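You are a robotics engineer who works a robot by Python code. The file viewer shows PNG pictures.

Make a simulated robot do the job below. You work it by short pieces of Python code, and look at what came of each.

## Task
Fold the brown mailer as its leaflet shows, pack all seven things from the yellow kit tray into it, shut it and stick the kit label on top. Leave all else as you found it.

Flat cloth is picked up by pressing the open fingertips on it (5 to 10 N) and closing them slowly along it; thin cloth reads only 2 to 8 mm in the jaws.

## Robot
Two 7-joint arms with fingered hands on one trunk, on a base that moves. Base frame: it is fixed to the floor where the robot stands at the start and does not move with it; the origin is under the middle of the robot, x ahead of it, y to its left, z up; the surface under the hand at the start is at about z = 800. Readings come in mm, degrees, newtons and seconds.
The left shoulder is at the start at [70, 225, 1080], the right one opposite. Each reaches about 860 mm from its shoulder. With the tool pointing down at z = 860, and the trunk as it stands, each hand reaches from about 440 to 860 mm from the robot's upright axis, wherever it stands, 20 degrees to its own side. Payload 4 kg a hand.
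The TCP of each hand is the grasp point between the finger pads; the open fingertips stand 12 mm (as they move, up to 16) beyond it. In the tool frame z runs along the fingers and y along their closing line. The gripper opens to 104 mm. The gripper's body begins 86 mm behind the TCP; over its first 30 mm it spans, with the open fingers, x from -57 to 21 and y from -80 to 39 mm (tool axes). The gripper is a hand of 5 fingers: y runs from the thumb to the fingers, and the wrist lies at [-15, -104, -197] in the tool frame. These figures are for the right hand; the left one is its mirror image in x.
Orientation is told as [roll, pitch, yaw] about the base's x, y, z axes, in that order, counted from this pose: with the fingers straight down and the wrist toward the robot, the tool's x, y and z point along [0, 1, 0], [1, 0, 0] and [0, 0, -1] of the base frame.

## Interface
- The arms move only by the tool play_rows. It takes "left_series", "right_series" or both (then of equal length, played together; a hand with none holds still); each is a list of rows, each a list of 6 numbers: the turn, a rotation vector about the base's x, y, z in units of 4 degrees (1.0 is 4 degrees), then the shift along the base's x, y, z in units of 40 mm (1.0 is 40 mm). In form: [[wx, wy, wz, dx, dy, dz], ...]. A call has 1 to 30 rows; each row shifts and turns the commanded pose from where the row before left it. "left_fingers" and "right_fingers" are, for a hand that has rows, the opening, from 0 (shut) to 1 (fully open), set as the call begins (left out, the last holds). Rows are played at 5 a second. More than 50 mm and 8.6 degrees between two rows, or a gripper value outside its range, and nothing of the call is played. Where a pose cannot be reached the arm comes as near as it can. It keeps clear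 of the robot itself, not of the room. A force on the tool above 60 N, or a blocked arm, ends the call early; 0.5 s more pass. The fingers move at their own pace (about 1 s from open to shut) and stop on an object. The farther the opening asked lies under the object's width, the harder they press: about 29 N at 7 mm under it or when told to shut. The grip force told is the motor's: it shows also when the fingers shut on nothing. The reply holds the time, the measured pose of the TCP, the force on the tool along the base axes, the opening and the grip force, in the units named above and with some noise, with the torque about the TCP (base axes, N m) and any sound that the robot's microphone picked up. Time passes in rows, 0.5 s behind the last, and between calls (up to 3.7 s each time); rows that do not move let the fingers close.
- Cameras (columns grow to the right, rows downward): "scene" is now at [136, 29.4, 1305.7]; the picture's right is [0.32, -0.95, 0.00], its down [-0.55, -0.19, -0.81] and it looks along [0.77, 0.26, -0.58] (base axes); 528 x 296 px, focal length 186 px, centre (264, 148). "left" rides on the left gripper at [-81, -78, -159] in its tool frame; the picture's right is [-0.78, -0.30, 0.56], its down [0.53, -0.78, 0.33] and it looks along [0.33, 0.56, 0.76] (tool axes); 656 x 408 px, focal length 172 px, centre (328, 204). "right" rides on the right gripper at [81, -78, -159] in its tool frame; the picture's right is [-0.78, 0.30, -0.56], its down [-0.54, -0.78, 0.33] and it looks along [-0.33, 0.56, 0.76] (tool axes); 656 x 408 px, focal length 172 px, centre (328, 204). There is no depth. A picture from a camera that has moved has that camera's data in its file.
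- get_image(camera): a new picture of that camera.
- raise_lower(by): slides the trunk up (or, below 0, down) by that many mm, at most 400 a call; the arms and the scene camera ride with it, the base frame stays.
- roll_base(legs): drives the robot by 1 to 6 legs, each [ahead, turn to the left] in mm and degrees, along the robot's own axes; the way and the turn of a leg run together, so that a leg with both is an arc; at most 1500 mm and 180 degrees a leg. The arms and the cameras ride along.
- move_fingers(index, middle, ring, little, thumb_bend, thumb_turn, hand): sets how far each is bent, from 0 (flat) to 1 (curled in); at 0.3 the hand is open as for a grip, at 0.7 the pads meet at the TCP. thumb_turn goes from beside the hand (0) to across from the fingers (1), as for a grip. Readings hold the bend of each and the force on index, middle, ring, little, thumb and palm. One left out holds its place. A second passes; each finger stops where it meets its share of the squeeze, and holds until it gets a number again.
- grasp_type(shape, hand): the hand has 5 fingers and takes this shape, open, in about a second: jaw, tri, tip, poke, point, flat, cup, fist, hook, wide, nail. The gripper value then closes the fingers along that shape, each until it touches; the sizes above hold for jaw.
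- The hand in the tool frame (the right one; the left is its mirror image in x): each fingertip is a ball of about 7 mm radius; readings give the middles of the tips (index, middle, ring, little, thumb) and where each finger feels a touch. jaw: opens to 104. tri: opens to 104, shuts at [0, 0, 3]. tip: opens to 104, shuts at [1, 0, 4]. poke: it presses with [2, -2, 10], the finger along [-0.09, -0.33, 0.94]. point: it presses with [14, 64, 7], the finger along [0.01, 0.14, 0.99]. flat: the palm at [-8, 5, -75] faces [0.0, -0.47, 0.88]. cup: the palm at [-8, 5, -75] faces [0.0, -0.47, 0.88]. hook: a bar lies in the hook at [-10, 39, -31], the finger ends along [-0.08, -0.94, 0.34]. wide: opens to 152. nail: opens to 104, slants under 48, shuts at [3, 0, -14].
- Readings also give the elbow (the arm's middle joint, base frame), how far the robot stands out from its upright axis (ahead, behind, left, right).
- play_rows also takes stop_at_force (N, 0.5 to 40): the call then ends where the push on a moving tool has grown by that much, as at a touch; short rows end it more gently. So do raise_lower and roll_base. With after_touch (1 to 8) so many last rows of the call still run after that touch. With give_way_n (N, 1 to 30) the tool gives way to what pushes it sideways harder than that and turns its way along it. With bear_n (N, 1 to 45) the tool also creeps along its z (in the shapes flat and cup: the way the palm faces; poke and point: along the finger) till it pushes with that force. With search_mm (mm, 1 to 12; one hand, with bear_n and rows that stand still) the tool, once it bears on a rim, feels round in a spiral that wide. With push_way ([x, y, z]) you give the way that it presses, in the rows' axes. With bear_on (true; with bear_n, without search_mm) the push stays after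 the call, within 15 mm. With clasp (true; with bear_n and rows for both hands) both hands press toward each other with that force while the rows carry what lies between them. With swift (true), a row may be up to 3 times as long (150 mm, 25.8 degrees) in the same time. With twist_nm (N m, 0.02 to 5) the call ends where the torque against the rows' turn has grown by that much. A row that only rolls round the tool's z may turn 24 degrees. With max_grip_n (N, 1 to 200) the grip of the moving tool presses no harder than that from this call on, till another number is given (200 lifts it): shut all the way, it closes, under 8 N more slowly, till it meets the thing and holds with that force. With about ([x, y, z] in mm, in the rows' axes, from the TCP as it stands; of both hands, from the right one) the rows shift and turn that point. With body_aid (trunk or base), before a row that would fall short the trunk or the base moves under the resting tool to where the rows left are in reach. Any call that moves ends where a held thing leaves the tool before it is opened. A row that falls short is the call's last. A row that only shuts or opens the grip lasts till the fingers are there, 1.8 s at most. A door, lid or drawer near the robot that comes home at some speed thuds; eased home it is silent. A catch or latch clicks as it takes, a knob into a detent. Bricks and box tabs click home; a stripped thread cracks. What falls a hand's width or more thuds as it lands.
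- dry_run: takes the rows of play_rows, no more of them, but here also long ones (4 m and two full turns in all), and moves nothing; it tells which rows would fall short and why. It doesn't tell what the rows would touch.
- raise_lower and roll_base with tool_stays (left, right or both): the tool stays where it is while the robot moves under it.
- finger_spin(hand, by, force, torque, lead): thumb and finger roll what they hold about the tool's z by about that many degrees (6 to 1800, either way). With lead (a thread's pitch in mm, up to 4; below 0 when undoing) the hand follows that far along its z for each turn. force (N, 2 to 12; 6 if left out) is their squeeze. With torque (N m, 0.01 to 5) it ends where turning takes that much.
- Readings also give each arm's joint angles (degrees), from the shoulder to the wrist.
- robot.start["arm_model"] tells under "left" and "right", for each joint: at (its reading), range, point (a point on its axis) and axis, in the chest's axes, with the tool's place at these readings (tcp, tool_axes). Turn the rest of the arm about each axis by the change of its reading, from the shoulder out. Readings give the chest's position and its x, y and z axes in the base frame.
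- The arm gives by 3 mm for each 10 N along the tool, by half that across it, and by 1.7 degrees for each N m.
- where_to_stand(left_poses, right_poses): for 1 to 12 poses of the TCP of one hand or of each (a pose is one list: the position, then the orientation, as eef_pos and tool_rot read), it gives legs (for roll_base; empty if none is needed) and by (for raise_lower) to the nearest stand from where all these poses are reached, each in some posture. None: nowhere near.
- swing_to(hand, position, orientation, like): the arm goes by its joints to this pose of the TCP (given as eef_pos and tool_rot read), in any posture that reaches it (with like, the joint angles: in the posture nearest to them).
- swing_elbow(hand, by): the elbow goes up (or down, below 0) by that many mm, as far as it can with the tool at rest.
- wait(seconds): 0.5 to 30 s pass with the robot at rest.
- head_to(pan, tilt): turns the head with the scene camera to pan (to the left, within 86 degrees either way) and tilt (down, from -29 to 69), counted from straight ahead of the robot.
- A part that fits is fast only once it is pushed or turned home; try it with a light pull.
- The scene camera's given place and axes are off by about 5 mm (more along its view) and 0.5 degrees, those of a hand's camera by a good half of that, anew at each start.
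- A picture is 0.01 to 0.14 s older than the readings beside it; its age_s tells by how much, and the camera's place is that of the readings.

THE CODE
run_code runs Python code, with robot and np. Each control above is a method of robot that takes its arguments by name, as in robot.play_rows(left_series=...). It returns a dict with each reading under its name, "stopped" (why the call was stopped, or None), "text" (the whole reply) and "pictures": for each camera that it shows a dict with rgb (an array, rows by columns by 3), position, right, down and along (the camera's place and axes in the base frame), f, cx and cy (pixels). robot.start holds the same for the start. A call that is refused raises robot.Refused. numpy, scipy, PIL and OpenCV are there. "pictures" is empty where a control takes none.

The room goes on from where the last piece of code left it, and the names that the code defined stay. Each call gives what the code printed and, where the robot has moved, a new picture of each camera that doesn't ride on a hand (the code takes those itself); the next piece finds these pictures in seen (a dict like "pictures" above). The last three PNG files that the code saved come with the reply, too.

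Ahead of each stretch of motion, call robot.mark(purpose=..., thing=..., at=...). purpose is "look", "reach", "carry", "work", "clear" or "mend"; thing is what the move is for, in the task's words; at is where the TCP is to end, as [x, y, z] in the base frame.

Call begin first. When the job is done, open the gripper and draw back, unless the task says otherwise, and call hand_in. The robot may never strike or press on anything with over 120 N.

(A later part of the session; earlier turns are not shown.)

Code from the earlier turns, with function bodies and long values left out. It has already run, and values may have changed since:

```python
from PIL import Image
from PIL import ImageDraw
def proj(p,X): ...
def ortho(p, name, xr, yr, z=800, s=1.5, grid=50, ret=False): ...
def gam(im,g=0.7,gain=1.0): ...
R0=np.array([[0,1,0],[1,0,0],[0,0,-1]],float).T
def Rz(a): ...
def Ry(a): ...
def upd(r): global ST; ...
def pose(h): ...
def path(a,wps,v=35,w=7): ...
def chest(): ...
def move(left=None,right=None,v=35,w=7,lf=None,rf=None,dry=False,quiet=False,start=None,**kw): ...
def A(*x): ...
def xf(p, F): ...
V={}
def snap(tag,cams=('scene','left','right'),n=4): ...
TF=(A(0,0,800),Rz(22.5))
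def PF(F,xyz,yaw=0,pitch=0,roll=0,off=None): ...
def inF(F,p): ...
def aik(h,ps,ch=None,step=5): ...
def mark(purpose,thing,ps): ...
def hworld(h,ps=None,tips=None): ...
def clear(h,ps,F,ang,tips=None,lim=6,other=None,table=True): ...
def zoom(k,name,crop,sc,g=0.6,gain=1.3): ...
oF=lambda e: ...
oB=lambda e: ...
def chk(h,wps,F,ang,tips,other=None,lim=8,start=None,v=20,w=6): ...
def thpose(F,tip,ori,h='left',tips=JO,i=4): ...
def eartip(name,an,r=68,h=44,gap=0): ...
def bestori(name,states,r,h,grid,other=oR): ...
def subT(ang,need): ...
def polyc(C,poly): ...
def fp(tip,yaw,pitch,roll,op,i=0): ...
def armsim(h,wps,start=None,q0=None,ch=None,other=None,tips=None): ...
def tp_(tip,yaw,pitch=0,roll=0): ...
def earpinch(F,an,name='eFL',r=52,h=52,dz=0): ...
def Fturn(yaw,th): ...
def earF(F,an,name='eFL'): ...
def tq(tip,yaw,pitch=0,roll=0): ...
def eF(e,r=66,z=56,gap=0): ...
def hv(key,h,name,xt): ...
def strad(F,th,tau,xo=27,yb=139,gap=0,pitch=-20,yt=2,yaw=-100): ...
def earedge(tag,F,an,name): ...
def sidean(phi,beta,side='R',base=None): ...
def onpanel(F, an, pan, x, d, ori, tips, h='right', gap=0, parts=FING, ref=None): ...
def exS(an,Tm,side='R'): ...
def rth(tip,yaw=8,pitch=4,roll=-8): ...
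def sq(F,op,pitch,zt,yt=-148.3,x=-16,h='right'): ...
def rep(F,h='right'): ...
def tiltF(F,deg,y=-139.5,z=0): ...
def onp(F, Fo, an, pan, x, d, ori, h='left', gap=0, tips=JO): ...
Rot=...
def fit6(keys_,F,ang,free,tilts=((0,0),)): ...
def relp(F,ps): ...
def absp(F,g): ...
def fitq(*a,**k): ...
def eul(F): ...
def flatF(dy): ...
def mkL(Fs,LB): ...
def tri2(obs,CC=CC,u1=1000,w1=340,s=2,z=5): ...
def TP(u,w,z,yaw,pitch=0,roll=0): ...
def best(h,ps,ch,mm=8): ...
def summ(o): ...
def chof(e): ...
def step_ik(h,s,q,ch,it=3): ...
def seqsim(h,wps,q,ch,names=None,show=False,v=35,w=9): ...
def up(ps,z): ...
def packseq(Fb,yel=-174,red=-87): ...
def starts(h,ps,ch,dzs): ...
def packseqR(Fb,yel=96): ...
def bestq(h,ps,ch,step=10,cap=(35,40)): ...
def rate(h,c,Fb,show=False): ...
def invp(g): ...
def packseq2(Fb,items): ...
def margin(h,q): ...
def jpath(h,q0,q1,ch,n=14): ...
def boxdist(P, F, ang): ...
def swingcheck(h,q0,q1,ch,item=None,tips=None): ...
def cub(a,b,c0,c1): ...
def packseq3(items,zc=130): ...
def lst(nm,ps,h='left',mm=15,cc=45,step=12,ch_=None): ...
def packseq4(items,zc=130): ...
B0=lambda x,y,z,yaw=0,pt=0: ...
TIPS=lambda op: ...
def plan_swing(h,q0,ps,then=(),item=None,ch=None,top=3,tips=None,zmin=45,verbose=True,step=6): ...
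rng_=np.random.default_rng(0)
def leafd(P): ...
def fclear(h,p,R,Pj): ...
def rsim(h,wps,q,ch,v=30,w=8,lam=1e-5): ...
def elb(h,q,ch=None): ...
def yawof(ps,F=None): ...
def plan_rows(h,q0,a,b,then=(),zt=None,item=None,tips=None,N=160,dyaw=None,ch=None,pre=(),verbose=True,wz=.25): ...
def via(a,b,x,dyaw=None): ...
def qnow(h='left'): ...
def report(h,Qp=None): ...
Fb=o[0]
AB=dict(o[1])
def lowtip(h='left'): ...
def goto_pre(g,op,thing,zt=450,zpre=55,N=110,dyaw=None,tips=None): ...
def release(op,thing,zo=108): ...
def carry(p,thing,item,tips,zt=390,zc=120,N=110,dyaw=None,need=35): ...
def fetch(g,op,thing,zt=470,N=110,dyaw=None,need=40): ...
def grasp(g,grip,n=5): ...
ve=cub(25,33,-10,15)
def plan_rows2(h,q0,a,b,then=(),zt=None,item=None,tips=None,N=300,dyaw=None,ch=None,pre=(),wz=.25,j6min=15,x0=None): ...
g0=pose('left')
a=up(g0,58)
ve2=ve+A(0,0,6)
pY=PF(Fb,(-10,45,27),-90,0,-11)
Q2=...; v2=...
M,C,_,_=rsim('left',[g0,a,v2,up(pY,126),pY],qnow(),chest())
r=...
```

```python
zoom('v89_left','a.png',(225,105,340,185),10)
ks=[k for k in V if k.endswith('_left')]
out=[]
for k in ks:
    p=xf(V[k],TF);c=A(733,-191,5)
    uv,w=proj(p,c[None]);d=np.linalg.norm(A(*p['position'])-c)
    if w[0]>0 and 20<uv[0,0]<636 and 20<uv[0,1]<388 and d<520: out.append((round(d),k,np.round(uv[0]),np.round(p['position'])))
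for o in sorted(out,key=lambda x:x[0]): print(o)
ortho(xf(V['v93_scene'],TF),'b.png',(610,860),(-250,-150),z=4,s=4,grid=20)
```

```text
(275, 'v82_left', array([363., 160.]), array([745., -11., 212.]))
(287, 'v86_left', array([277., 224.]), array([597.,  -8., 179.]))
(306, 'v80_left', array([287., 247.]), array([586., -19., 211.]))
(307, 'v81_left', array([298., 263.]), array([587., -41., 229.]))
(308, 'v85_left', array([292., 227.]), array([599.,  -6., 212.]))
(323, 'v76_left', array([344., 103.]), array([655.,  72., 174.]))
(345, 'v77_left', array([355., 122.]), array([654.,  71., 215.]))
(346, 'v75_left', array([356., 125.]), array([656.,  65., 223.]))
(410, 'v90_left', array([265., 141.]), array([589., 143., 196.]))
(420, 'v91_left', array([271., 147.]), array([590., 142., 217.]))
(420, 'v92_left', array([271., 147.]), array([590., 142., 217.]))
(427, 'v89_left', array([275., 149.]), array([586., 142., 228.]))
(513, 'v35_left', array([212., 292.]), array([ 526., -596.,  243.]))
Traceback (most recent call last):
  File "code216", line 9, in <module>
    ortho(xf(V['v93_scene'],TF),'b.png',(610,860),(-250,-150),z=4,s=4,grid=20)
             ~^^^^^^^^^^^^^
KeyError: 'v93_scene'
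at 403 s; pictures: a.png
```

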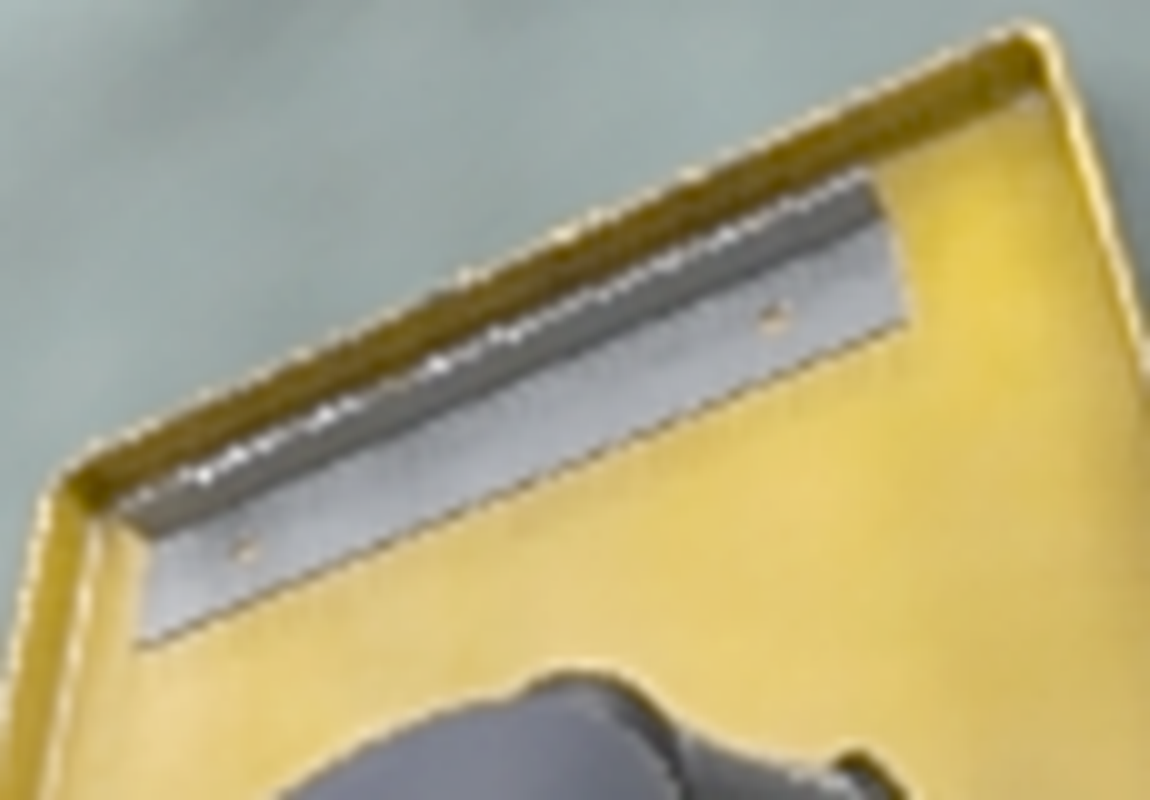

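```python
snap('v93',['scene'])
def strip(k,z,ur=(610,860),wr=(-270,-150),s=5):
    p=xf(V[k],TF);im=ortho(p,'',ur,wr,z=z,s=s,ret=True)
    I=Image.fromarray(gam(im,.75,1.1));d=ImageDraw.Draw(I,'RGBA')
    for w in range(wr[0],wr[1],10):
        c=(wr[1]-w)*s;d.line([(c,0),(c,14)],fill=(0,255,255,255));d.line([(c,0),(c,I.size[1])],fill=(0,255,255,35))
        if w%20==0: d.text((c+2,14),str(w),fill=(255,0,0))
    for u in range(ur[0]+10,ur[1],20):
        r=(ur[1]-u)*s;d.line([(0,r),(14,r)],fill=(0,255,255,255));d.text((16,r-5),str(u),fill=(255,0,0))
    d.text((50,40),k+' '+str(np.round(p['position'])),fill=(0,0,255))
    return np.array(I)
Image.fromarray(np.concatenate([strip(k,4,s=4) for k in ('v93_scene','v76_left','v86_left')],1)).save('a.png')
```

```text
at 403 s; pictures: a.png
```

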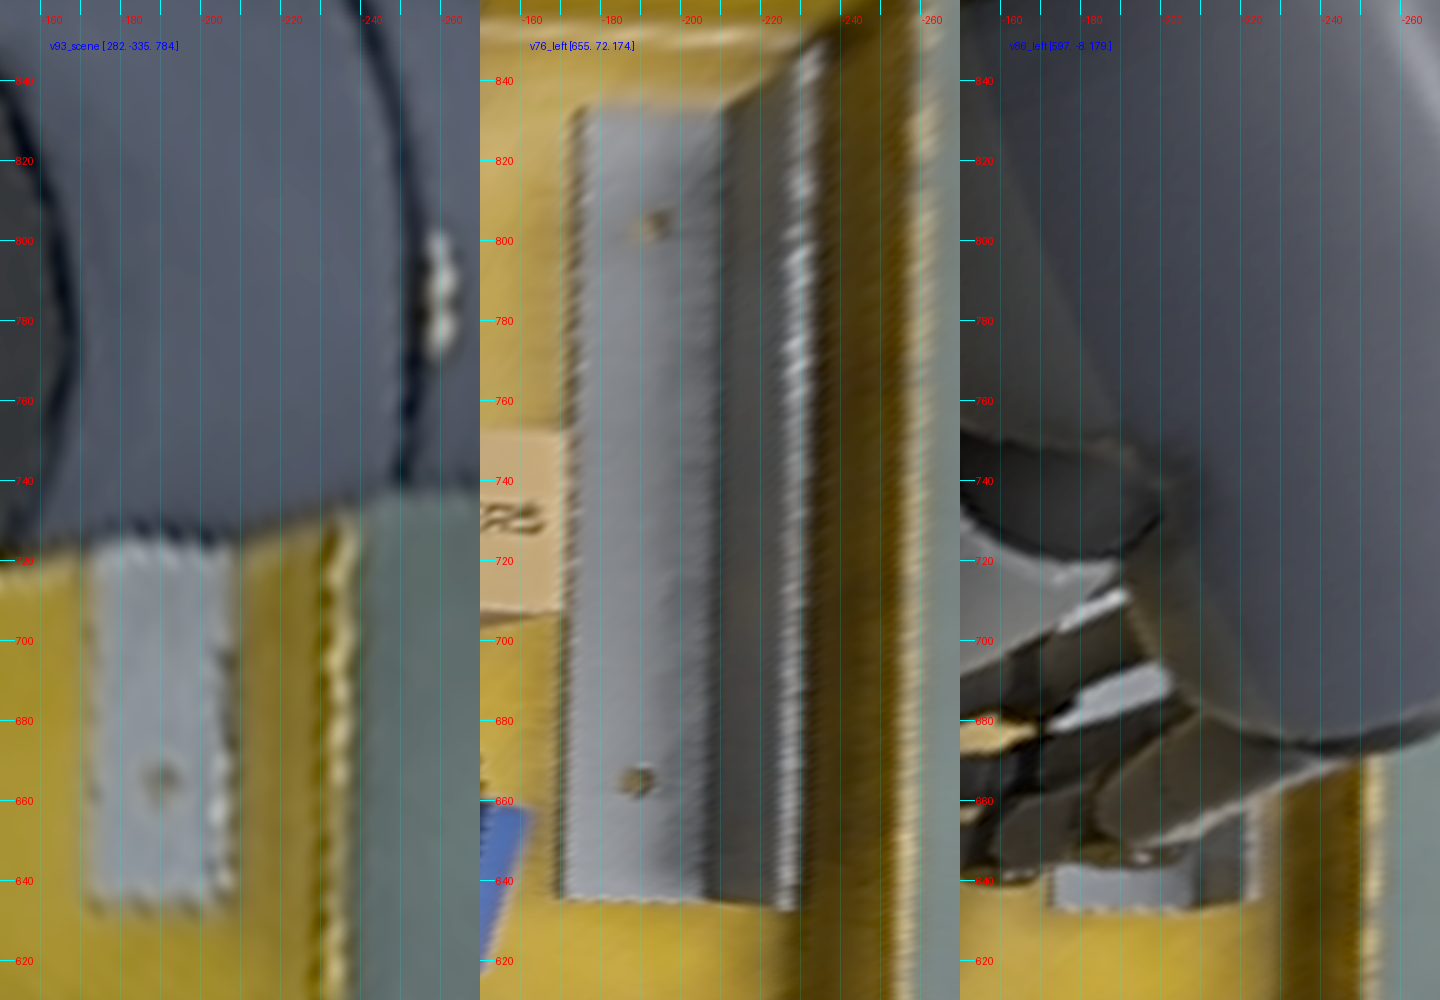

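```python
gB=TP(733,-206.5,15,-91.2)
brk=np.array([[x,y,z] for x in (-98,-50,0,50,98) for y,z in ((1,0),(1,12),(-36,12))],float)
for x in (40,45,50):
  for pt in (0,-6,-10):
    print(x,pt,clear('left',B0(x,10,23,0,pt),Fb,AB,TIPS(.2),lim=14))
pB=B0(47,10,23,0,-6)
p0=pose('left');a0=up(p0,112);q1=rsim('left',[p0,a0],qnow(),chest())[3][-1]
vB,QB=plan_rows2('left',q1,a0,up(gB,55),[gB,up(gB,60)],tips=TIPS(.4),zt=450,N=220,wz=.5)
print([np.round(q).astype(int) for q in QB],np.round(inF(TF,vB[0])),np.round(yawof(vB)))
v2,Q2=plan_rows2('left',QB[2],up(gB,60),up(pB,120),[pB,up(pB,110)],item=brk,tips=TIPS(.05),pre=[gB],N=260,zt=400,x0=(0,30,0,20,0))
print([np.round(q).astype(int) for q in Q2],np.round(inF(TF,v2[0])),np.round(yawof(v2)))
```

```text
40 0 ringP/B:4 ring/B:5 idxP/B:9 litP/B:9 idx/B:9 lit/B:9 idx/base:10 mid/base:10 th/base:10 idx/table:12 mid/table:12 th/table:12 midP/B:13 mid/B:13 ringP/lid:14 ring/base:14
40 -6 ringP/B:7 ring/B:8 th/base:9 th/table:11 idx/base:11 mid/base:12 idxP/B:12 idx/B:12 litP/B:13 idx/table:13 lit/B:14 mid/table:14
40 -10 th/base:7 th/table:9 ringP/B:10 ring/B:10 idx/base:13 mid/base:13
45 0 ringP/B:-1 ring/B:-0 idxP/B:4 litP/B:4 idx/B:4 lit/B:4 midP/B:8 mid/B:8 ringP/lid:9 idx/base:10 midP/lid:10 mid/base:10 th/base:10 idxP/lid:11 litP/lid:11 idx/table:12 mid/table:12 th/table:12 ring/base:14
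45 -6 ringP/B:2 ring/B:3 idxP/B:7 idx/B:7 litP/B:8 lit/B:9 th/base:9 th/table:11 midP/B:11 idx/base:11 mid/B:11 mid/base:12 idx/table:13 ringP/lid:14 mid/table:14
45 -10 ringP/B:5 ring/B:5 th/base:7 idxP/B:9 th/table:9 idx/B:10 litP/B:11 lit/B:12 idx/base:13 mid/base:13 midP/B:13 mid/B:14
50 0 ringP/B:-6 ring/B:-5 idxP/B:-1 litP/B:-1 idx/B:-1 lit/B:-1 midP/B:3 mid/B:3 ringP/lid:4 midP/lid:5 idxP/lid:6 litP/lid:6 idx/base:10 mid/base:10 th/base:10 idx/table:12 mid/table:12 th/table:12 palm/lid:13 ring/base:14
50 -6 ringP/B:-3 ring/B:-2 idxP/B:2 idx/B:2 litP/B:3 lit/B:4 midP/B:6 mid/B:6 th/base:9 ringP/lid:9 th/table:11 litP/lid:11 idxP/lid:11 midP/lid:11 idx/base:11 mid/base:12 idx/table:13 mid/table:14
50 -10 ringP/B:-0 ring/B:0 idxP/B:4 idx/B:5 litP/B:6 lit/B:7 th/base:7 midP/B:8 mid/B:9 th/table:9 ringP/lid:12 idx/base:13 mid/base:13 litP/lid:14
  via [-25  18  26   7  17] mg 46 leaf 66 j6 26 box 13 [ 14  67 -53  85 112 -30 -73] [593  84 450]
[array([ 21,  49, -52, 108,  33, -53,   2]), array([ 14,  67, -53,  84, 113, -30, -74]), array([ 13,  61, -52,  76, 114, -31, -81]), array([ 14,  67, -53,  85, 112, -30, -73])] [ 670. -373.  116.] [-83.   7.  12.]
  via [-10  19  72  67 -29] mg 34 leaf 65 j6 30 box 8 [ 54  16 -97  89   9 -72  95] [ 622 -225  392]
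[array([ 37,  53, -67,  87,  94, -52,  85]), array([ 55,  17, -97,  90,  10, -74,  94]), array([  47,   11, -100,   72,    3,  -61,   99]), array([ 54,  16, -97,  89,   9, -72,  95])] [ 651. -390.  124.] [  8.  64. -29.]
at 403 s; pictures: none, as the robot has not moved
```

```python
ims=[]
for k,z in (('v93_left',20),('v89_scene',20),('v88_left',20)):
    ortho(xf(V[k],Fb),'t.png',(-100,100),(-140,140),z=z,s=2.2,grid=20);ims.append(gam(np.array(Image.open('t.png')),.7,1.2))
Image.fromarray(np.concatenate(ims,0)).save('a.png')
for x,pt in ((50,-14),(54,-18),(58,-22)):
    print(x,pt,clear('left',B0(x,10,28,0,pt),Fb,AB,TIPS(.15),lim=10))
    lst('   ',B0(x,10,28,0,pt),mm=14,cc=45,step=10)
lst('bracket',up(gB,55),mm=14,cc=45,step=10)
```

```text
50 -14 ringP/B:5 ring/B:5 idxP/B:9 idx/B:9
   
     [  49   10 -108   73   -5  -65  111] mg 33 leaf 63 [ 589 -244  364]
     [  54    8 -117   73    0  -65  117] mg 30 leaf 81 [ 597 -265  385]
     [  59    5 -126   73    5  -65  124] mg 21 leaf 98 [ 599 -287  406]
54 -18 ringP/B:3 ring/B:4 idxP/B:7 idx/B:8
   
     [  48    9 -108   72  -11  -66  113] mg 32 leaf 54 [ 583 -243  358]
     [  53    7 -117   72   -5  -67  120] mg 30 leaf 72 [ 591 -263  378]
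     [  58    4 -126   72    0  -67  126] mg 21 leaf 89 [ 594 -285  398]
58 -22 ringP/B:2 ring/B:3 idxP/B:6 idx/B:6 litP/B:10 th/base:10
   
     [  46    9 -108   70  -16  -67  116] mg 32 leaf 46 [ 576 -242  351]
     [  51    7 -117   70  -10  -68  122] mg 30 leaf 63 [ 584 -262  370]
     [  56    4 -126   70   -5  -69  128] mg 21 leaf 80 [ 587 -284  389]
bracket
     [ -7  48  -9  84  84 -53 -69] mg 59 leaf 46 [516  72 359]
     [ -5  54 -18  84  91 -46 -68] mg 61 leaf 78 [537  82 384]
     [  0  60 -30  84  99 -40 -69] mg 65 leaf 111 [560  86 410]
     [  9  65 -45  84 108 -33 -72] mg 56 leaf 143 [583  84 436]
     [ 22  69 -65  84 120 -27 -78] mg 44 leaf 147 [606  76 461]
     [ 41  70 -90  84 137 -21 -88] mg 27 leaf 147 [627  63 485]
     [  65   -3  124   84  -46  -89 -156] mg 16 leaf 147 [ 605 -307  435]
     [  60   -6  116   84  -39  -93 -151] mg 17 leaf 130 [ 583 -311  409]
     [  54   -9  107   84  -31  -97 -145] mg 14 leaf 101 [ 560 -310  384]
at 403 s; pictures: t.png, a.png
```

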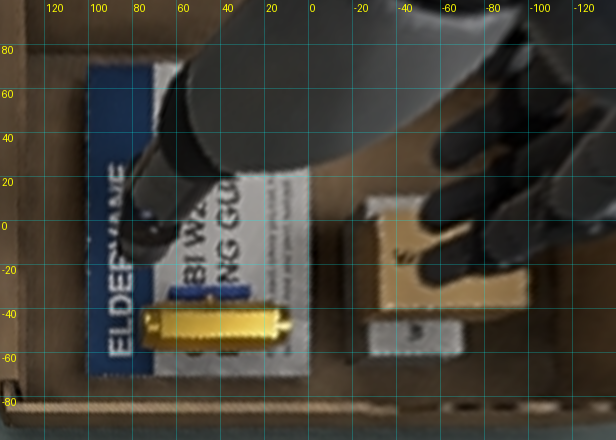

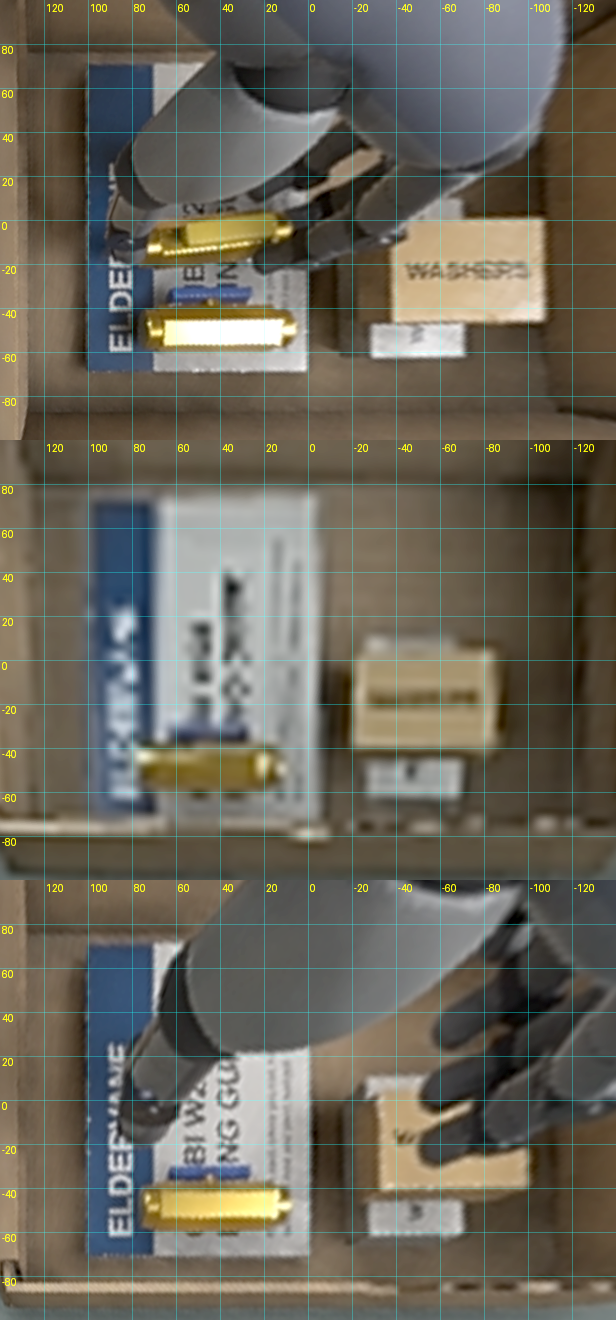

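```python
pB=B0(49,10,26,3,-12)
def opt(f,sig,N=300,x0=None):
    b=f(np.zeros(len(sig)) if x0 is None else A(*x0))
    for i in range(N):
        x=b[1]+rng_.normal(size=len(sig))*sig*(1.0 if i<N/4 else .45 if i<.7*N else .2)*(rng_.random(len(sig))<.6)
        o=f(x)
        if o[0]>b[0]: b=o
    return b
def bclear(h,a,wps,tips,item=None):
    bx=999
    for s in path(a,wps,v=50,w=15):
        n,Cc,r=hworld(h,s,tips)
        if item is not None: Cc=np.r_[Cc,s[0]+item@s[1].T];r=np.r_[r,np.zeros(len(item))]
        bx=min(bx,(boxdist(Cc,Fb,AB)-r).min())
    return bx
def bpre(p,z=118,dx=-22):
    q=up(p,z);return (q[0]+Fb[1]@A(dx,0,0),q[1])
pre=bpre(pB)
print(bclear('left',pre,[up(pre,119)],TIPS(.05),brk))
def evB(x,q0,lim=20):
    x=x.copy();x[3:]=np.clip(x[3:],-lim,lim);x[1]=np.clip(x[1],0,90)
    a=up(gB,60);v_=via(a,pre,x);M,C,J6,Q=rsim('left',[gB,a,v_,pre,pB,pre],q0.copy(),chest())
    bx=bclear('left',a,[v_,pre],TIPS(.05),brk)
    return min(M,24)*1.5+min(C,65)*1.5+min(J6,20)*.5+2*min(bx,12)-1.5*np.sum((x/A(60,45,35,18,18))**2),x,M,C,J6,bx,Q,v_
sols=[q for m,q,el,wr in aik('left',gB,chest(),step=10)[0] if q[5]<-10 and -100<q[2]<-25]
for q0 in sols:
    b=opt(lambda x:evB(x,q0),A(50,30,30,14,14),N=110,x0=(0,30,0,15,0))
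    print(np.round(q0).astype(int),np.round(b[1]).astype(int),'mg %.0f leaf %.0f j6 %.0f box %.0f'%b[2:6],np.round(b[6][3]).astype(int))
    plan_swing('left',rsim('left',[gB,up(gB,80)],q0,chest())[3][-1],pre,[pB],item=brk,tips=TIPS(.05),top=1)
```

```text
13.777407921754929
[  0  51 -25  76  95 -43 -76] [-135   45   22    8   -5] mg 17 leaf 1 j6 31 box 13 [  8  -6 -34  72 -41 -47  58]
  sc -50 [  66   12 -117   94   11  -79  117] mg 27 leaf 91/70 box -10 zmin -11 dev 121 tilt 33 [ 635 -266  440]
[  5  56 -37  76 104 -37 -77] [ -6  21 -19  18  -3] mg 26 leaf -42 j6 35 box 13 [ 17   3 -53  72 -31 -56  72]
  sc -62 [  66   12 -117   94   11  -79  117] mg 27 leaf 91/75 box -15 zmin -16 dev 129 tilt 34 [ 635 -266  440]
[ 13  61 -52  76 115 -31 -81] [51 90 56 20 -5] mg 25 leaf 4 j6 21 box 13 [ 33  10 -80  72 -17 -63  91]
  sc -61 [  62   13 -112   94    8  -80  112] mg 30 leaf 81/74 box -16 zmin -16 dev 129 tilt 34 [ 632 -252  422]
[ 24  64 -70  76 129 -26 -88] [ 47  83  16  20 -20] mg 33 leaf 42 j6 21 box 13 [ 42  10 -96  72  -8 -65 102]
  sc -50 [  62   13 -112   94    8  -80  112] mg 30 leaf 81/72 box -13 zmin -11 dev 125 tilt 35 [ 632 -252  422]
[  38   65  -90   76  148  -21 -100] [ 22  50   1 -10 -20] mg -20 leaf 66 j6 1 box 13 [  49    9 -107   72  178   66  -70]
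  sc -30 [  66   12 -117   94   11  -79  117] mg 27 leaf 91/73 box -10 zmin -1 dev 119 tilt 39 [ 635 -266  440]
at 403 s; pictures: none, as the robot has not moved
```

```python
p0=pose('left');z=p0[0][2]-800;a0=up(p0,112)
q1=rsim('left',[p0,a0],qnow(),chest())[3][-1]
vB,QB=plan_rows2('left',q1,a0,up(gB,50),[gB,up(gB,60)],tips=TIPS(.4),zt=450,N=160,wz=.4,x0=(-25,18,20,7,12))
M,C,J6,Q=rsim('left',[p0,a0,vB,up(gB,50),gB],qnow(),chest());print(M,C,J6,np.round(Q[-1]))
print(bclear('left',a0,[vB,up(gB,50)],TIPS(.5)))
chk('left',[up(p0,60),a0],Fb,AB,TIPS(.52),lim=6)
if M>15 and C>45:
    mark('clear','yellow valve: let go in the mailer',a0)
    r=move(left=[(*up(p0,z+1),2),(*up(p0,z+16),1),(*up(p0,85),1)],lf=.52,quiet=True);rep(Fb,'left')
    if not r['stopped']:
        mark('reach','angle bracket in the kit tray',gB)
        r=move(left=[(*a0,1),vB,up(gB,50)],lf=.1,v=42,w=8,quiet=True);report('left',Q[2]);print(r['stopped'],ST['left_opening'],ST['left_fingertips'])
snap('v94')
Image.fromarray(np.concatenate([strip(k,5,s=4) for k in ('v94_scene','v94_left')],1)).save('a.png')
zoom('v94_right','b.png',(260,70,420,250),5)
zoom('v94_left','c.png',None,2)
```

```text
via [-16  25  36   1   8] mg 44 leaf 67 j6 25 box 14 [ 12  67 -51  85 111 -31 -72] [590  84 447]
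41.51441445106653 67.26137619061703 24.990960143136547 [ 11.  60. -50.  76. 113. -32. -80.]
14.18549179609758
   tips [[-19.2, 0.9, 80.2], [-2.5, 1.1, 75.0], [14.2, 0.8, 76.3], [-14.4, 95.3, 79.5]] ff [0.0, 0.0, 0.1, 0.0, 0.1, 0.0] F [-0.5 -0.2  0.1] op 80.2 grip 0.0 []
  q [  8  64 -44  83 108 -34 -73] elb [581  81 429] leaf 138 pred [ 12  65 -50  83 111 -31 -74] tcp [ 733.7 -206.6   50.9] [-91.1  -0.3  -0.5]
None 14.6 [[-6.5, 14.4, 4.7], [11.3, 15.2, 4.6], [27.4, 14.7, -0.6], [43.3, 16.6, -11.8], [-1.1, -14.7, 2.9]]
at 408 s; pictures: scene, a.png, b.png, c.png
```

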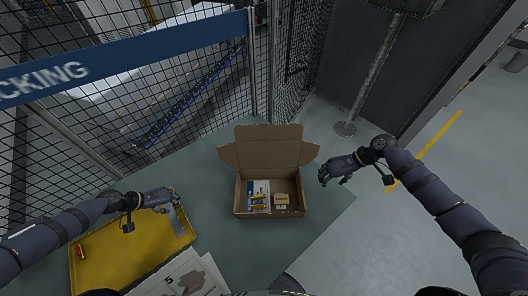

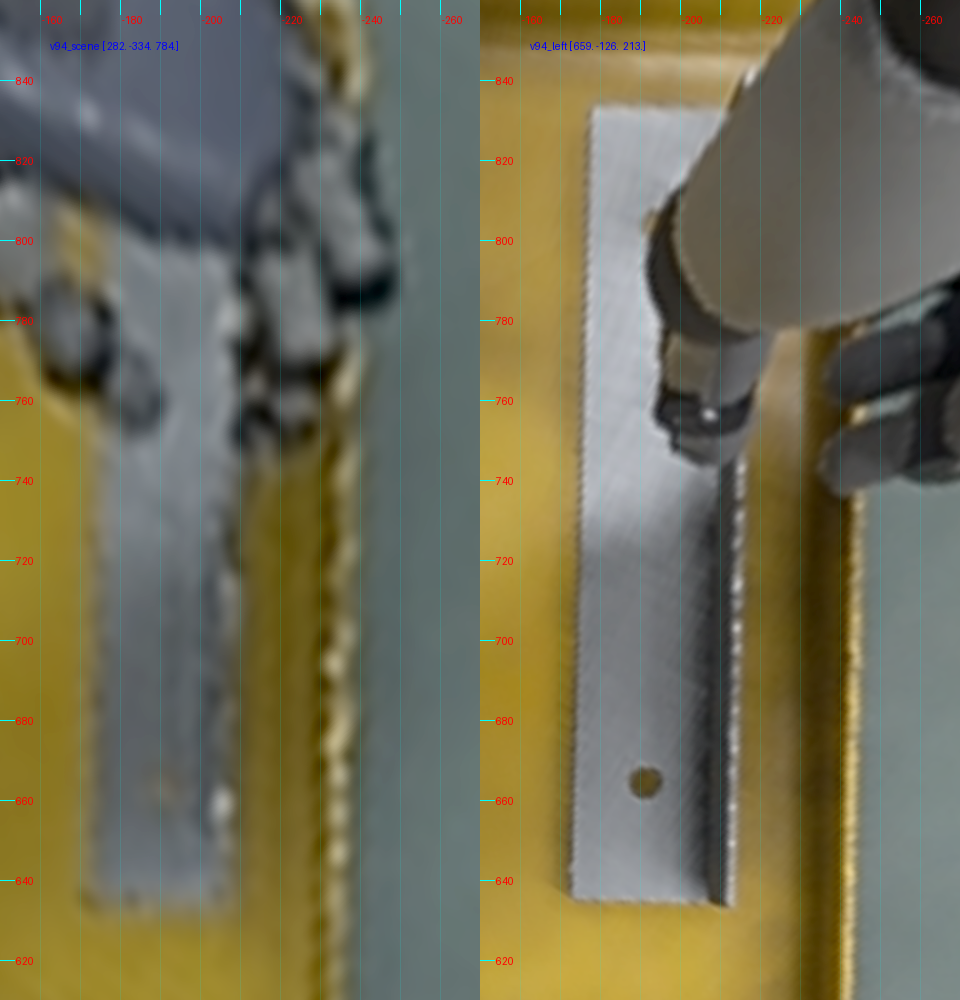

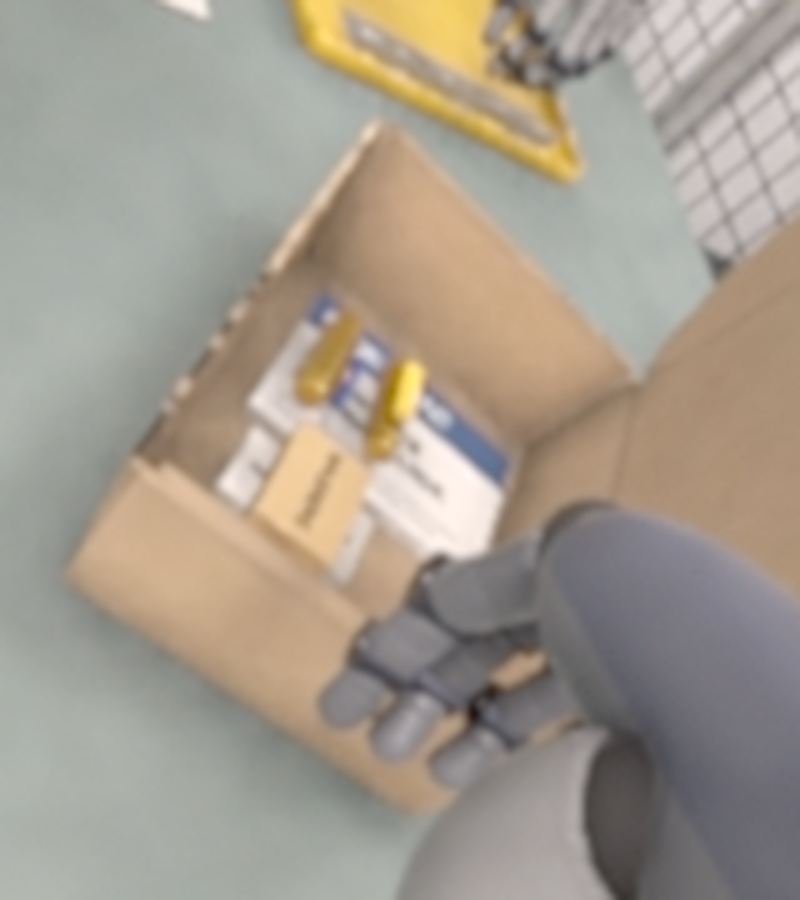

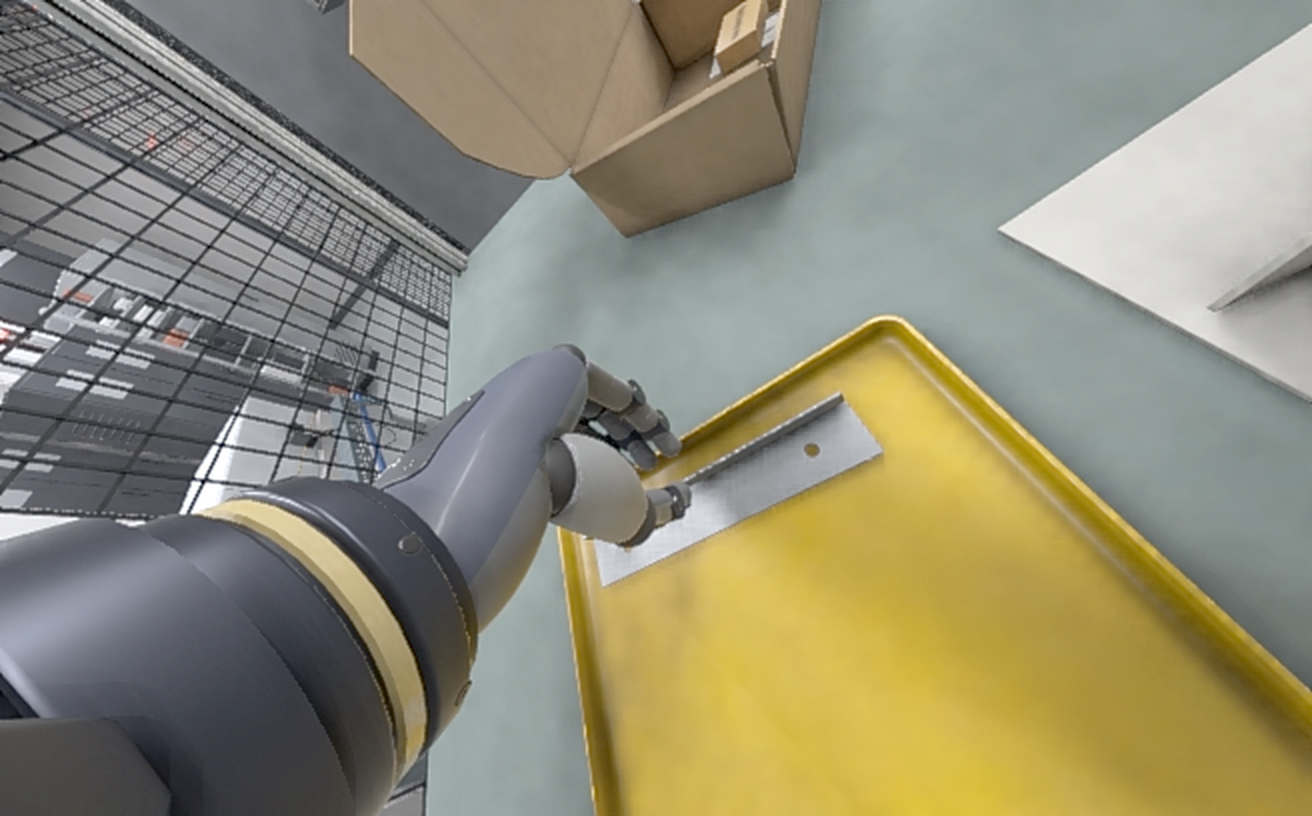

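```python
gB=TP(733.5,-207.8,14.2,-91.2)
ok=grasp(gB,22,n=4);print(ok,ST['left_opening'],ST['left_fingertips'],ST['left_touch']);report('left')
snap('v95',['left'])
zoom('v95_left','c.png',(270,170,450,310),6)
```

```text
down [-0.1  1.7  8.9] None [ 735.9 -207.8   18.5]
   tips [[729.3, -213.8, 14.2], [745.6, -214.4, 14.8], [761.9, -214.1, 16.6], [734.3, -202.7, 14.9]] ff [11.9, 5.0, 4.5, 0.1, 24.7, 0.1] F [-0.4 -0.2  5. ] op 0.0 grip 22.1 []
True 0.0 [[-4.8, 5.1, 3.2], [11.5, 5.3, 2.6], [27.8, 4.7, 0.8], [42.1, 1.8, -12.0], [0.0, -6.1, 2.5]] [[-4.3, 0.7, 3.1], [10.8, -0.5, 4.1], [27.8, -0.1, 0.8], None, [-1.0, -2.9, 2.6]]
  q [  9  59 -44  76 107 -34 -77] elb [575  65 401] leaf 115  tcp [ 734.2 -208.8   17.4] [-91.2   0.3   0.1]
at 411 s; pictures: scene, c.png
```

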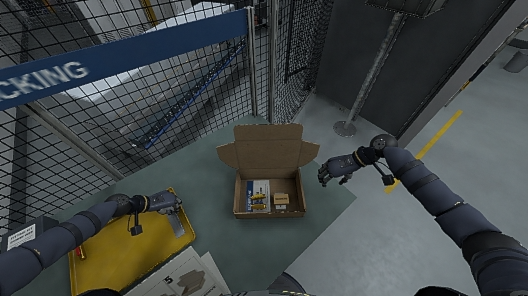

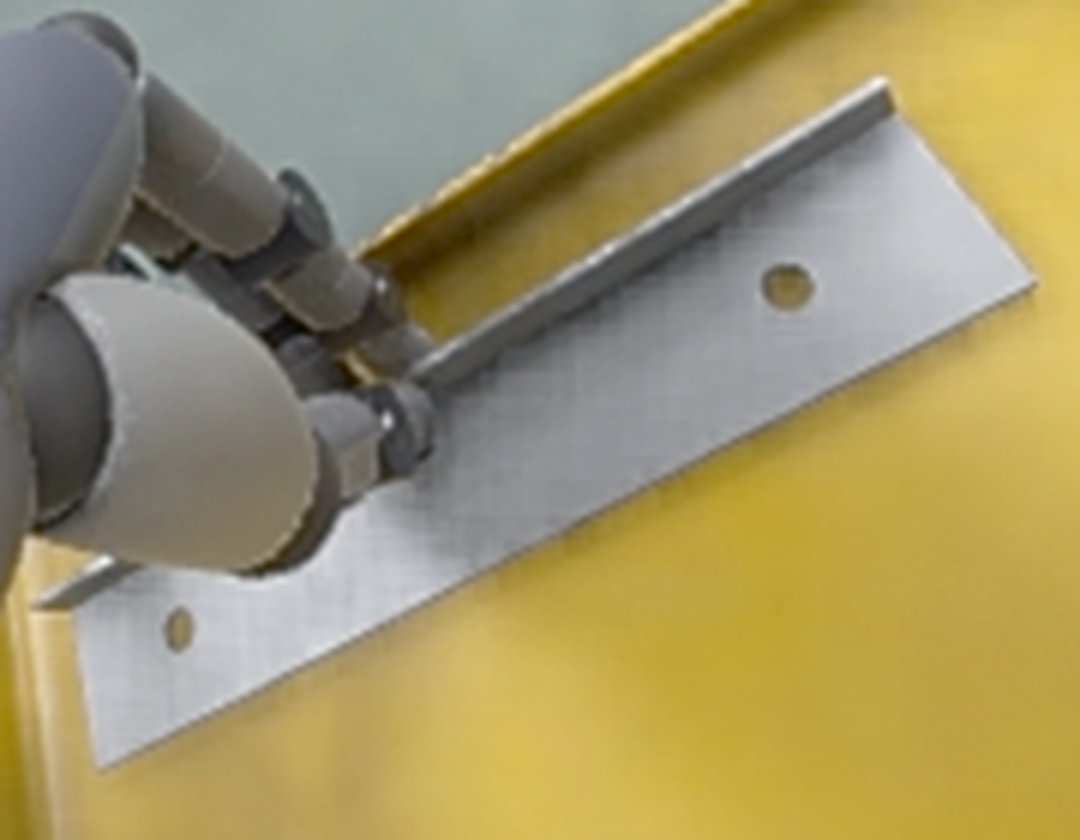

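```python
g0=pose('left');a=up(g0,62)
pB=B0(49,10,28,3,-12);pre=bpre(pB,120,-20)
def midp(f,dz=0,n=0): 
    ea,eb=yawof(a),yawof(pre)
    P=a[0]+(pre[0]-a[0])*f;P[2]=800+120+dz
    t=pre[0]-a[0];nn=A(-t[1],t[0],0)/np.linalg.norm(t[:2])
    return P+nn*n
for f,yw,n in ((.45,-72,0),(.5,-70,-20),(.5,-80,-20),(.6,-70,-30)):
    mid=(midp(f,0,n),TF[1]@Rz(yw)@Ry(-3)@R0)
    M,C,J6,Q=rsim('left',[g0,a,mid],qnow(),chest());ze=elb('left',Q[-1],chest())[2]
    print(f,yw,np.round(inF(TF,mid[0])),'mg %.0f leaf %.0f j6 %.0f'%(M,C,J6),np.round(Q[-1]).astype(int),round(ze),'box %.0f %.0f'%(bclear('left',a,[mid],TIPS(.05),brk),bclear('left',mid,[pre],TIPS(.05),brk)))
    for m,q,el,wr in aik('left',mid,chest(),step=8)[0]:
        if q[5]<-10 and -135<q[2]<Q[-1][2]-15:
            M,C,J6,Q3=rsim('left',[mid,pre,pB,pre],q.copy(),chest());print('      +%.0f'%(inF(TF,el)[2]-ze),np.round(q).astype(int),'mg %.0f leaf %.0f j6 %.0f'%(M,C,J6),np.round(Q3[1]).astype(int))
mark('carry','angle bracket: into the mailer',pB)
f0=A(*ST['left_fingertips'][0],*ST['left_fingertips'][1],*ST['left_fingertips'][4])
r=move(left=[(*up(g0,25),1),(*up(g0,40),1)],quiet=True);rep(TF,'left');print(ST['left_touch'])
snap('v96',['left'])
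zoom('v96_left','c.png',(270,170,450,310),6)
```

```text
0.45 -72 [ 662. -371.  120.] mg 45 leaf 67 j6 26 [ 13  53 -45 109  37 -40  13] 381 box 22 15
      +48 [ 31  59 -70 109  31 -33  31] mg 29 leaf -40 j6 40 [ 22   6 -63  72 -26 -59  79]
      +73 [ 43  60 -85 109  26 -30  42] mg 32 leaf -10 j6 37 [ 29   9 -75  72 -20 -62  87]
      +99 [  56   60 -101  109   19  -27   55] mg 33 leaf 21 j6 35 [ 37  10 -87  72 -13 -65  96]
      +123 [  68   58 -116  109   10  -26   70] mg 33 leaf 51 j6 34 [ 45  10 -99  72  -6 -66 105]
      +146 [  77   55 -129  109    1  -25   85] mg 22 leaf 74 j6 33 [  52    8 -111   72    1  -66  113]
0.5 -70 [ 636. -381.  120.] mg 41 leaf 52 j6 25 [ 10  49 -44 113  29 -45  19] 363 box 21 15
      +54 [ 30  57 -71 112  22 -38  40] mg 30 leaf -33 j6 45 [ 24   7 -66  72 -25 -60  81]
      +80 [ 42  58 -86 112  18 -35  51] mg 33 leaf -3 j6 43 [ 31  10 -77  72 -18 -63  89]
      +105 [  54   58 -101  112   13  -34   62] mg 33 leaf 27 j6 42 [ 38  10 -89  72 -12 -65  98]
      +130 [  65   56 -115  112    6  -33   75] mg 33 leaf 54 j6 41 [  45   10 -101   72   -5  -66  106]
      +153 [  75   53 -127  112    0  -32   88] mg 23 leaf 70 j6 41 [  52    8 -111   72    1  -66  113]
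0.5 -80 [ 636. -381.  120.] mg 44 leaf 53 j6 27 [ 15  52 -48 110  42 -40   5] 380 box 22 15
      +43 [ 31  58 -70 110  37 -32  20] mg 28 leaf -48 j6 39 [ 20   5 -59  72 -28 -58  76]
      +69 [ 43  59 -85 110  32 -29  31] mg 31 leaf -21 j6 37 [ 27   8 -70  72 -22 -61  84]
      +94 [  55   59 -101  110   24  -25   44] mg 33 leaf 9 j6 34 [ 34  10 -82  72 -16 -64  92]
      +119 [  67   57 -115  110   15  -23   60] mg 33 leaf 38 j6 33 [ 41  10 -94  72  -9 -66 101]
      +142 [  76   53 -128  110    3  -22   77] mg 25 leaf 66 j6 32 [  49    9 -107   72   -2  -66  110]
0.6 -70 [ 611. -413.  120.] mg 41 leaf 45 j6 25 [ 10  42 -44 113  24 -50  20] 336 box 12 15
      +40 [ 23  49 -62 113  21 -46  36] mg 28 leaf -50 j6 52 [ 20   5 -59  72 -28 -58  76]
      +64 [ 32  52 -74 113  18 -43  45] mg 31 leaf -26 j6 50 [ 25   8 -69  72 -23 -61  83]
      +90 [ 43  53 -87 113  15 -41  54] mg 33 leaf 2 j6 49 [ 32  10 -79  72 -17 -63  90]
      +115 [  53   52 -100  113   11  -40   65] mg 33 leaf 28 j6 48 [ 39  10 -90  72 -11 -65  98]
      +140 [  63   50 -112  113    7  -39   75] mg 33 leaf 52 j6 47 [  45   10 -100   72   -6  -66  105]
      +164 [  72   47 -124  113    3  -38   86] mg 27 leaf 71 j6 46 [  51    8 -109   72    0  -66  112]
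      +187 [  79   43 -134  113   -2  -38   98] mg 17 leaf 71 j6 46 [  56    6 -118   72    5  -66  118]
   tips [[729.4, -215.8, 31.5], [744.9, -215.3, 34.5], [760.3, -212.2, 37.1], [733.6, -205.3, 35.2]] ff [13.2, 3.8, 2.0, 0.0, 19.8, 0.0] F [ 0.7 -0.2 -1.6] op 0.0 grip 22.1 []
[[-5.3, 2.0, 3.8], [10.2, -1.2, 2.8], [25.4, -3.0, 0.0], None, [0.0, -1.2, 2.5]]
at 412 s; pictures: scene, c.png
```

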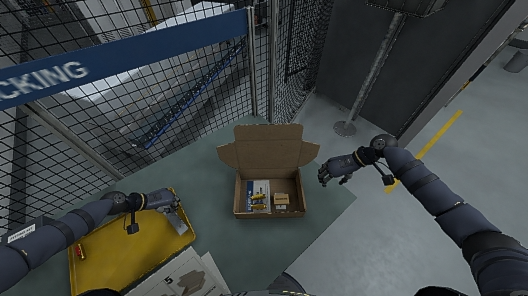

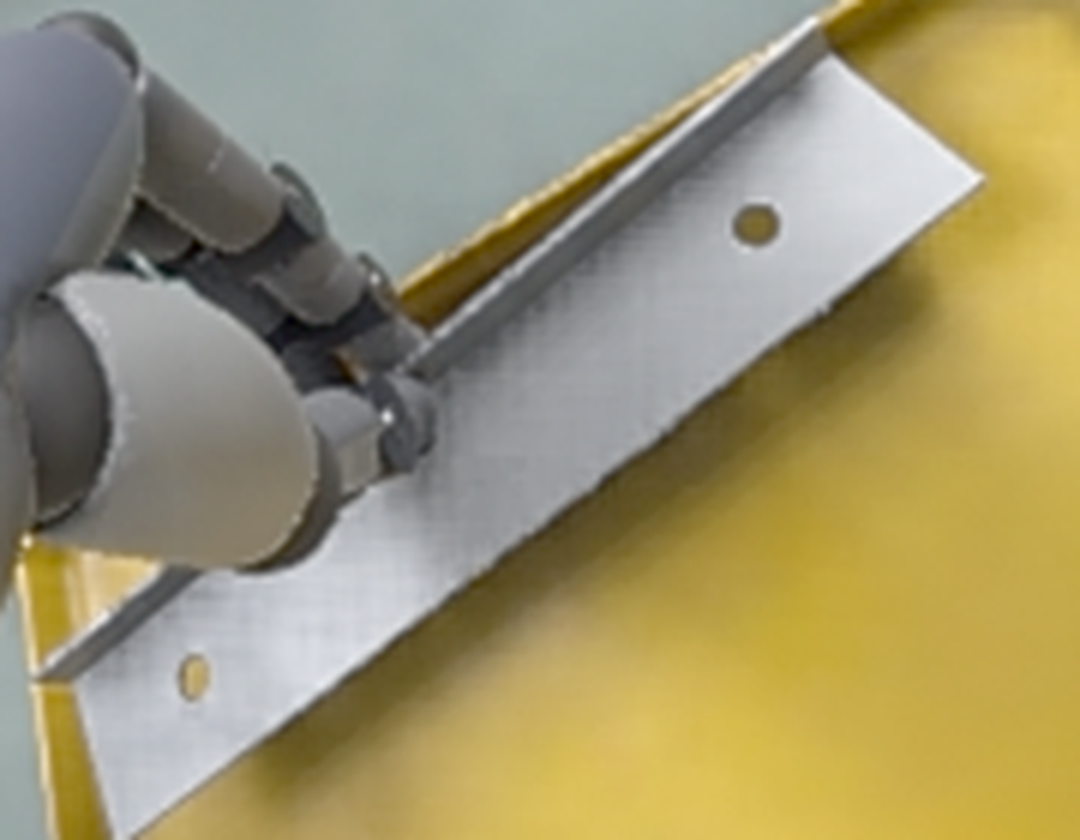

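```python
from scipy.optimize import least_squares
def px(l,c=(270,170),s=6): return np.array(l,float)/s+A(*c)
p95=xf(V['v95_left'],TF)
def onplane(p,uv,z):
    d=np.array([A(*p['along'])+A(*p['right'])*(u-p['cx'])/p['f']+A(*p['down'])*(v-p['cy'])/p['f'] for u,v in uv])
    o=A(*p['position']);return o+d*((z-o[2])/d[:,2])[:,None]
Mo=onplane(p95,px([(787,286),(178,629),(1037,285),(895,112),(75,611),(100,772)]),5.5);print(np.round(Mo,1))
c0=Mo[2:].mean(0)
def fitbr(k,uv,idx):
    p=xf(V[k],TF)
    def res(x):
        P=(Mo[idx]-c0)@Rot.from_rotvec(x[3:]).as_matrix().T+c0+x[:3];return (proj(p,P)[0]-uv).ravel()
    s=least_squares(res,A(0,0,20,0,0,0.));print('shift',np.round(s.x[:3],1),'rot',np.round(np.degrees(s.x[3:]),1),'res',np.round(np.abs(s.fun).max(),2))
    return s.x
x=fitbr('v96_left',px([(756,225),(193,677),(986,180),(830,55),(76,684)]),[0,1,2,3,4])
Pw=(Mo[2:]-c0)@Rot.from_rotvec(x[3:]).as_matrix().T+c0+x[:3]
ps=pose('left');BRK=((Pw@TF[1].T+TF[0])-ps[0])@ps[1];print(np.round(Pw,1),'\n',np.round(BRK,1),np.round(inF(TF,ps[0]),1),yawof(ps))
```

```text
[[ 662.4 -192.5    5.5]
 [ 801.6 -194.3    5.5]
 [ 633.6 -174.     5.5]
 [ 633.  -208.6    5.5]
 [ 829.2 -210.     5.5]
 [ 829.8 -176.3    5.5]]
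shift [-2.6  0.4 21.2] rot [ 2.2 -2.2 10. ] res 0.29
[[ 629.3 -190.8   23.3]
 [ 634.8 -225.    22.1]
 [ 828.1 -192.5   30.2]
 [ 822.8 -159.3   31.4]] 
 [[-104.6  -16.7   13.8]
 [ -98.5   17.4   14.7]
 [  94.2  -19.2    7.3]
 [  88.2  -52.3    6.3]] [ 733.6 -209.8   37.1] [-91.2   0.5   0.1]
at 412 s; pictures: none, as the robot has not moved
```

```python
g0=pose('left');a=up(g0,66)
brk=np.array([BRK[i]+(BRK[j]-BRK[i])*t+A(0,0,2) for i,j in ((0,3),(1,2)) for t in np.linspace(0,1,5)])
pB=B0(46,14,27.5,-8,-13);pre=bpre(pB,122,-16)
print(clear('left',pB,Fb,AB,TIPS(.12),lim=10));print(np.round(((pB[0]+brk@pB[1].T)-Fb[0])@Fb[1]))
chk('left',[up(pB,60),pB],Fb,AB,TIPS(.05),lim=4,start=pre)
for f,yw,n in ((.45,-72,0),(.55,-68,0),(.55,-62,0)):
    mid=(midp(f,0,n),TF[1]@Rz(yw)@Ry(-3)@R0)
    M,C,J6,Q=rsim('left',[g0,a,mid],qnow(),chest());ze=elb('left',Q[-1],chest())[2]
    print(f,yw,np.round(inF(TF,mid[0])),'mg %.0f leaf %.0f j6 %.0f'%(M,C,J6),np.round(Q[-1]).astype(int),round(ze),'box %.0f %.0f'%(bclear('left',a,[mid],TIPS(.05),brk),bclear('left',mid,[pre],TIPS(.05),brk)))
    for m,q,el,wr in aik('left',mid,chest(),step=8)[0]:
        if q[5]<-10 and -140<q[2]<-90:
            M,C,J6,Q3=rsim('left',[mid,pre,pB,pre],q.copy(),chest());print('      +%.0f'%(inF(TF,el)[2]-ze),np.round(q).astype(int),'mg %.0f leaf %.0f j6 %.0f'%(M,C,J6),np.round(Q3[1]).astype(int))
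```

```text
ringP/B:5 ring/B:6 litP/B:10
[[ 19. -88.   8.]
 [ 17. -39.   8.]
 [ 14.  10.   8.]
 [ 12.  59.   8.]
 [ 10. 108.   8.]
 [ 53. -86.  15.]
 [ 50. -37.  15.]
 [ 48.  12.  15.]
 [ 45.  61.  14.]
 [ 43. 110.  14.]]
0.45 -72 [ 663. -370.  120.] mg 45 leaf 68 j6 26 [ 13  53 -45 109  37 -40  13] 381 box 18 16
      +99 [  56   60 -101  109   19  -27   55] mg 38 leaf 26 j6 33 [ 37  15 -88  76 -15 -55  91]
      +124 [  68   58 -116  109   10  -25   70] mg 35 leaf 51 j6 32 [  45   15 -101   76  -10  -57  101]
      +147 [  77   55 -129  109    0  -25   85] mg 21 leaf 73 j6 32 [  53   13 -113   76   -5  -58  110]
0.55 -68 [ 648. -406.  120.] mg 45 leaf 65 j6 26 [ 13  45 -44 109  28 -47  20] 349 box 7 16
      +113 [  55   54 -100  109   15  -35   63] mg 38 leaf 32 j6 42 [ 39  15 -91  76 -14 -56  93]
      +139 [  66   52 -113  109   10  -34   75] mg 38 leaf 54 j6 41 [  46   15 -102   76   -9  -57  102]
      +163 [  74   49 -125  109    4  -33   87] mg 26 leaf 72 j6 40 [  52   13 -112   76   -5  -58  110]
      +185 [  82   45 -135  109   -2  -33   99] mg 15 leaf 87 j6 40 [  58   10 -121   76   -1  -59  117]
0.55 -62 [ 648. -406.  120.] mg 44 leaf 49 j6 25 [ 10  43 -42 110  21 -51  26] 339 box 7 16
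      +120 [  55   53 -100  110   11  -41   71] mg 38 leaf 38 j6 47 [ 41  15 -94  76 -12 -56  96]
      +145 [  65   52 -113  110    8  -40   81] mg 37 leaf 58 j6 46 [  47   14 -105   76   -8  -58  104]
      +169 [  74   49 -124  110    4  -39   92] mg 25 leaf 75 j6 45 [  53   12 -114   76   -5  -58  111]
      +192 [  81   44 -134  110    0  -39  102] mg 15 leaf 86 j6 45 [  58   10 -123   76   -1  -59  118]
at 412 s; pictures: none, as the robot has not moved
```

```python
mid=(midp(.45,0,0),TF[1]@Rz(-72)@Ry(-3)@R0)
mark('carry','angle bracket: into the mailer',pB)
r=move(left=[(*a,1),mid],v=32,w=6,quiet=True);rep(TF,'left');report('left')
if not r['stopped']:
    ze=inF(TF,A(*ST['left_elbow']))[2]
    r=upd(robot.swing_elbow(hand='left',by=float(round(526-ze))));rep(TF,'left');report('left');print(r['stopped'])
    print(rsim('left',[pose('left'),pre,pB,pre],qnow(),chest()))
snap('v97',['left'])
zoom('v97_left','c.png',(270,170,450,330),6)
```

```text
tips [[659.6, -377.2, 116.2], [674.7, -369.4, 118.0], [689.3, -362.7, 121.2], [660.8, -364.1, 119.0]] ff [13.5, 3.1, 2.8, 0.0, 20.2, 0.1] F [ 1.1  0.3 -2.1] op 0.0 grip 21.8 []
  q [ 11  52 -43 109  37 -40  12] elb [574  42 377] leaf 68  tcp [ 663.2 -369.2  121. ] [-72.1  -3.4   0.2]
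   tips [[661.6, -377.2, 115.0], [675.4, -370.3, 116.6], [689.9, -363.5, 119.9], [663.0, -364.6, 117.4]] ff [13.4, 3.0, 2.3, 0.0, 19.0, 0.0] F [ 0.3  0.3 -1.2] op 0.0 grip 22.0 []
  q [  76   56 -127  109    1  -25   84] elb [687 -34 523] leaf 68  tcp [ 663.8 -370.   119.7] [-72.1  -3.4   0.1]
None
(np.float64(23.321784154902474), np.float64(70.33706678479011), np.float64(31.44438014771663), [array([  59.52,   19.37, -108.8 ,   97.01,    1.58,  -70.49,  102.86]), array([  51.51,   13.06, -111.14,   75.95,   -5.82,  -58.19,  108.77]), array([  59.48,   19.39, -108.75,   97.01,    1.55,  -70.5 ,  102.81])])
at 417 s; pictures: scene, c.png
```

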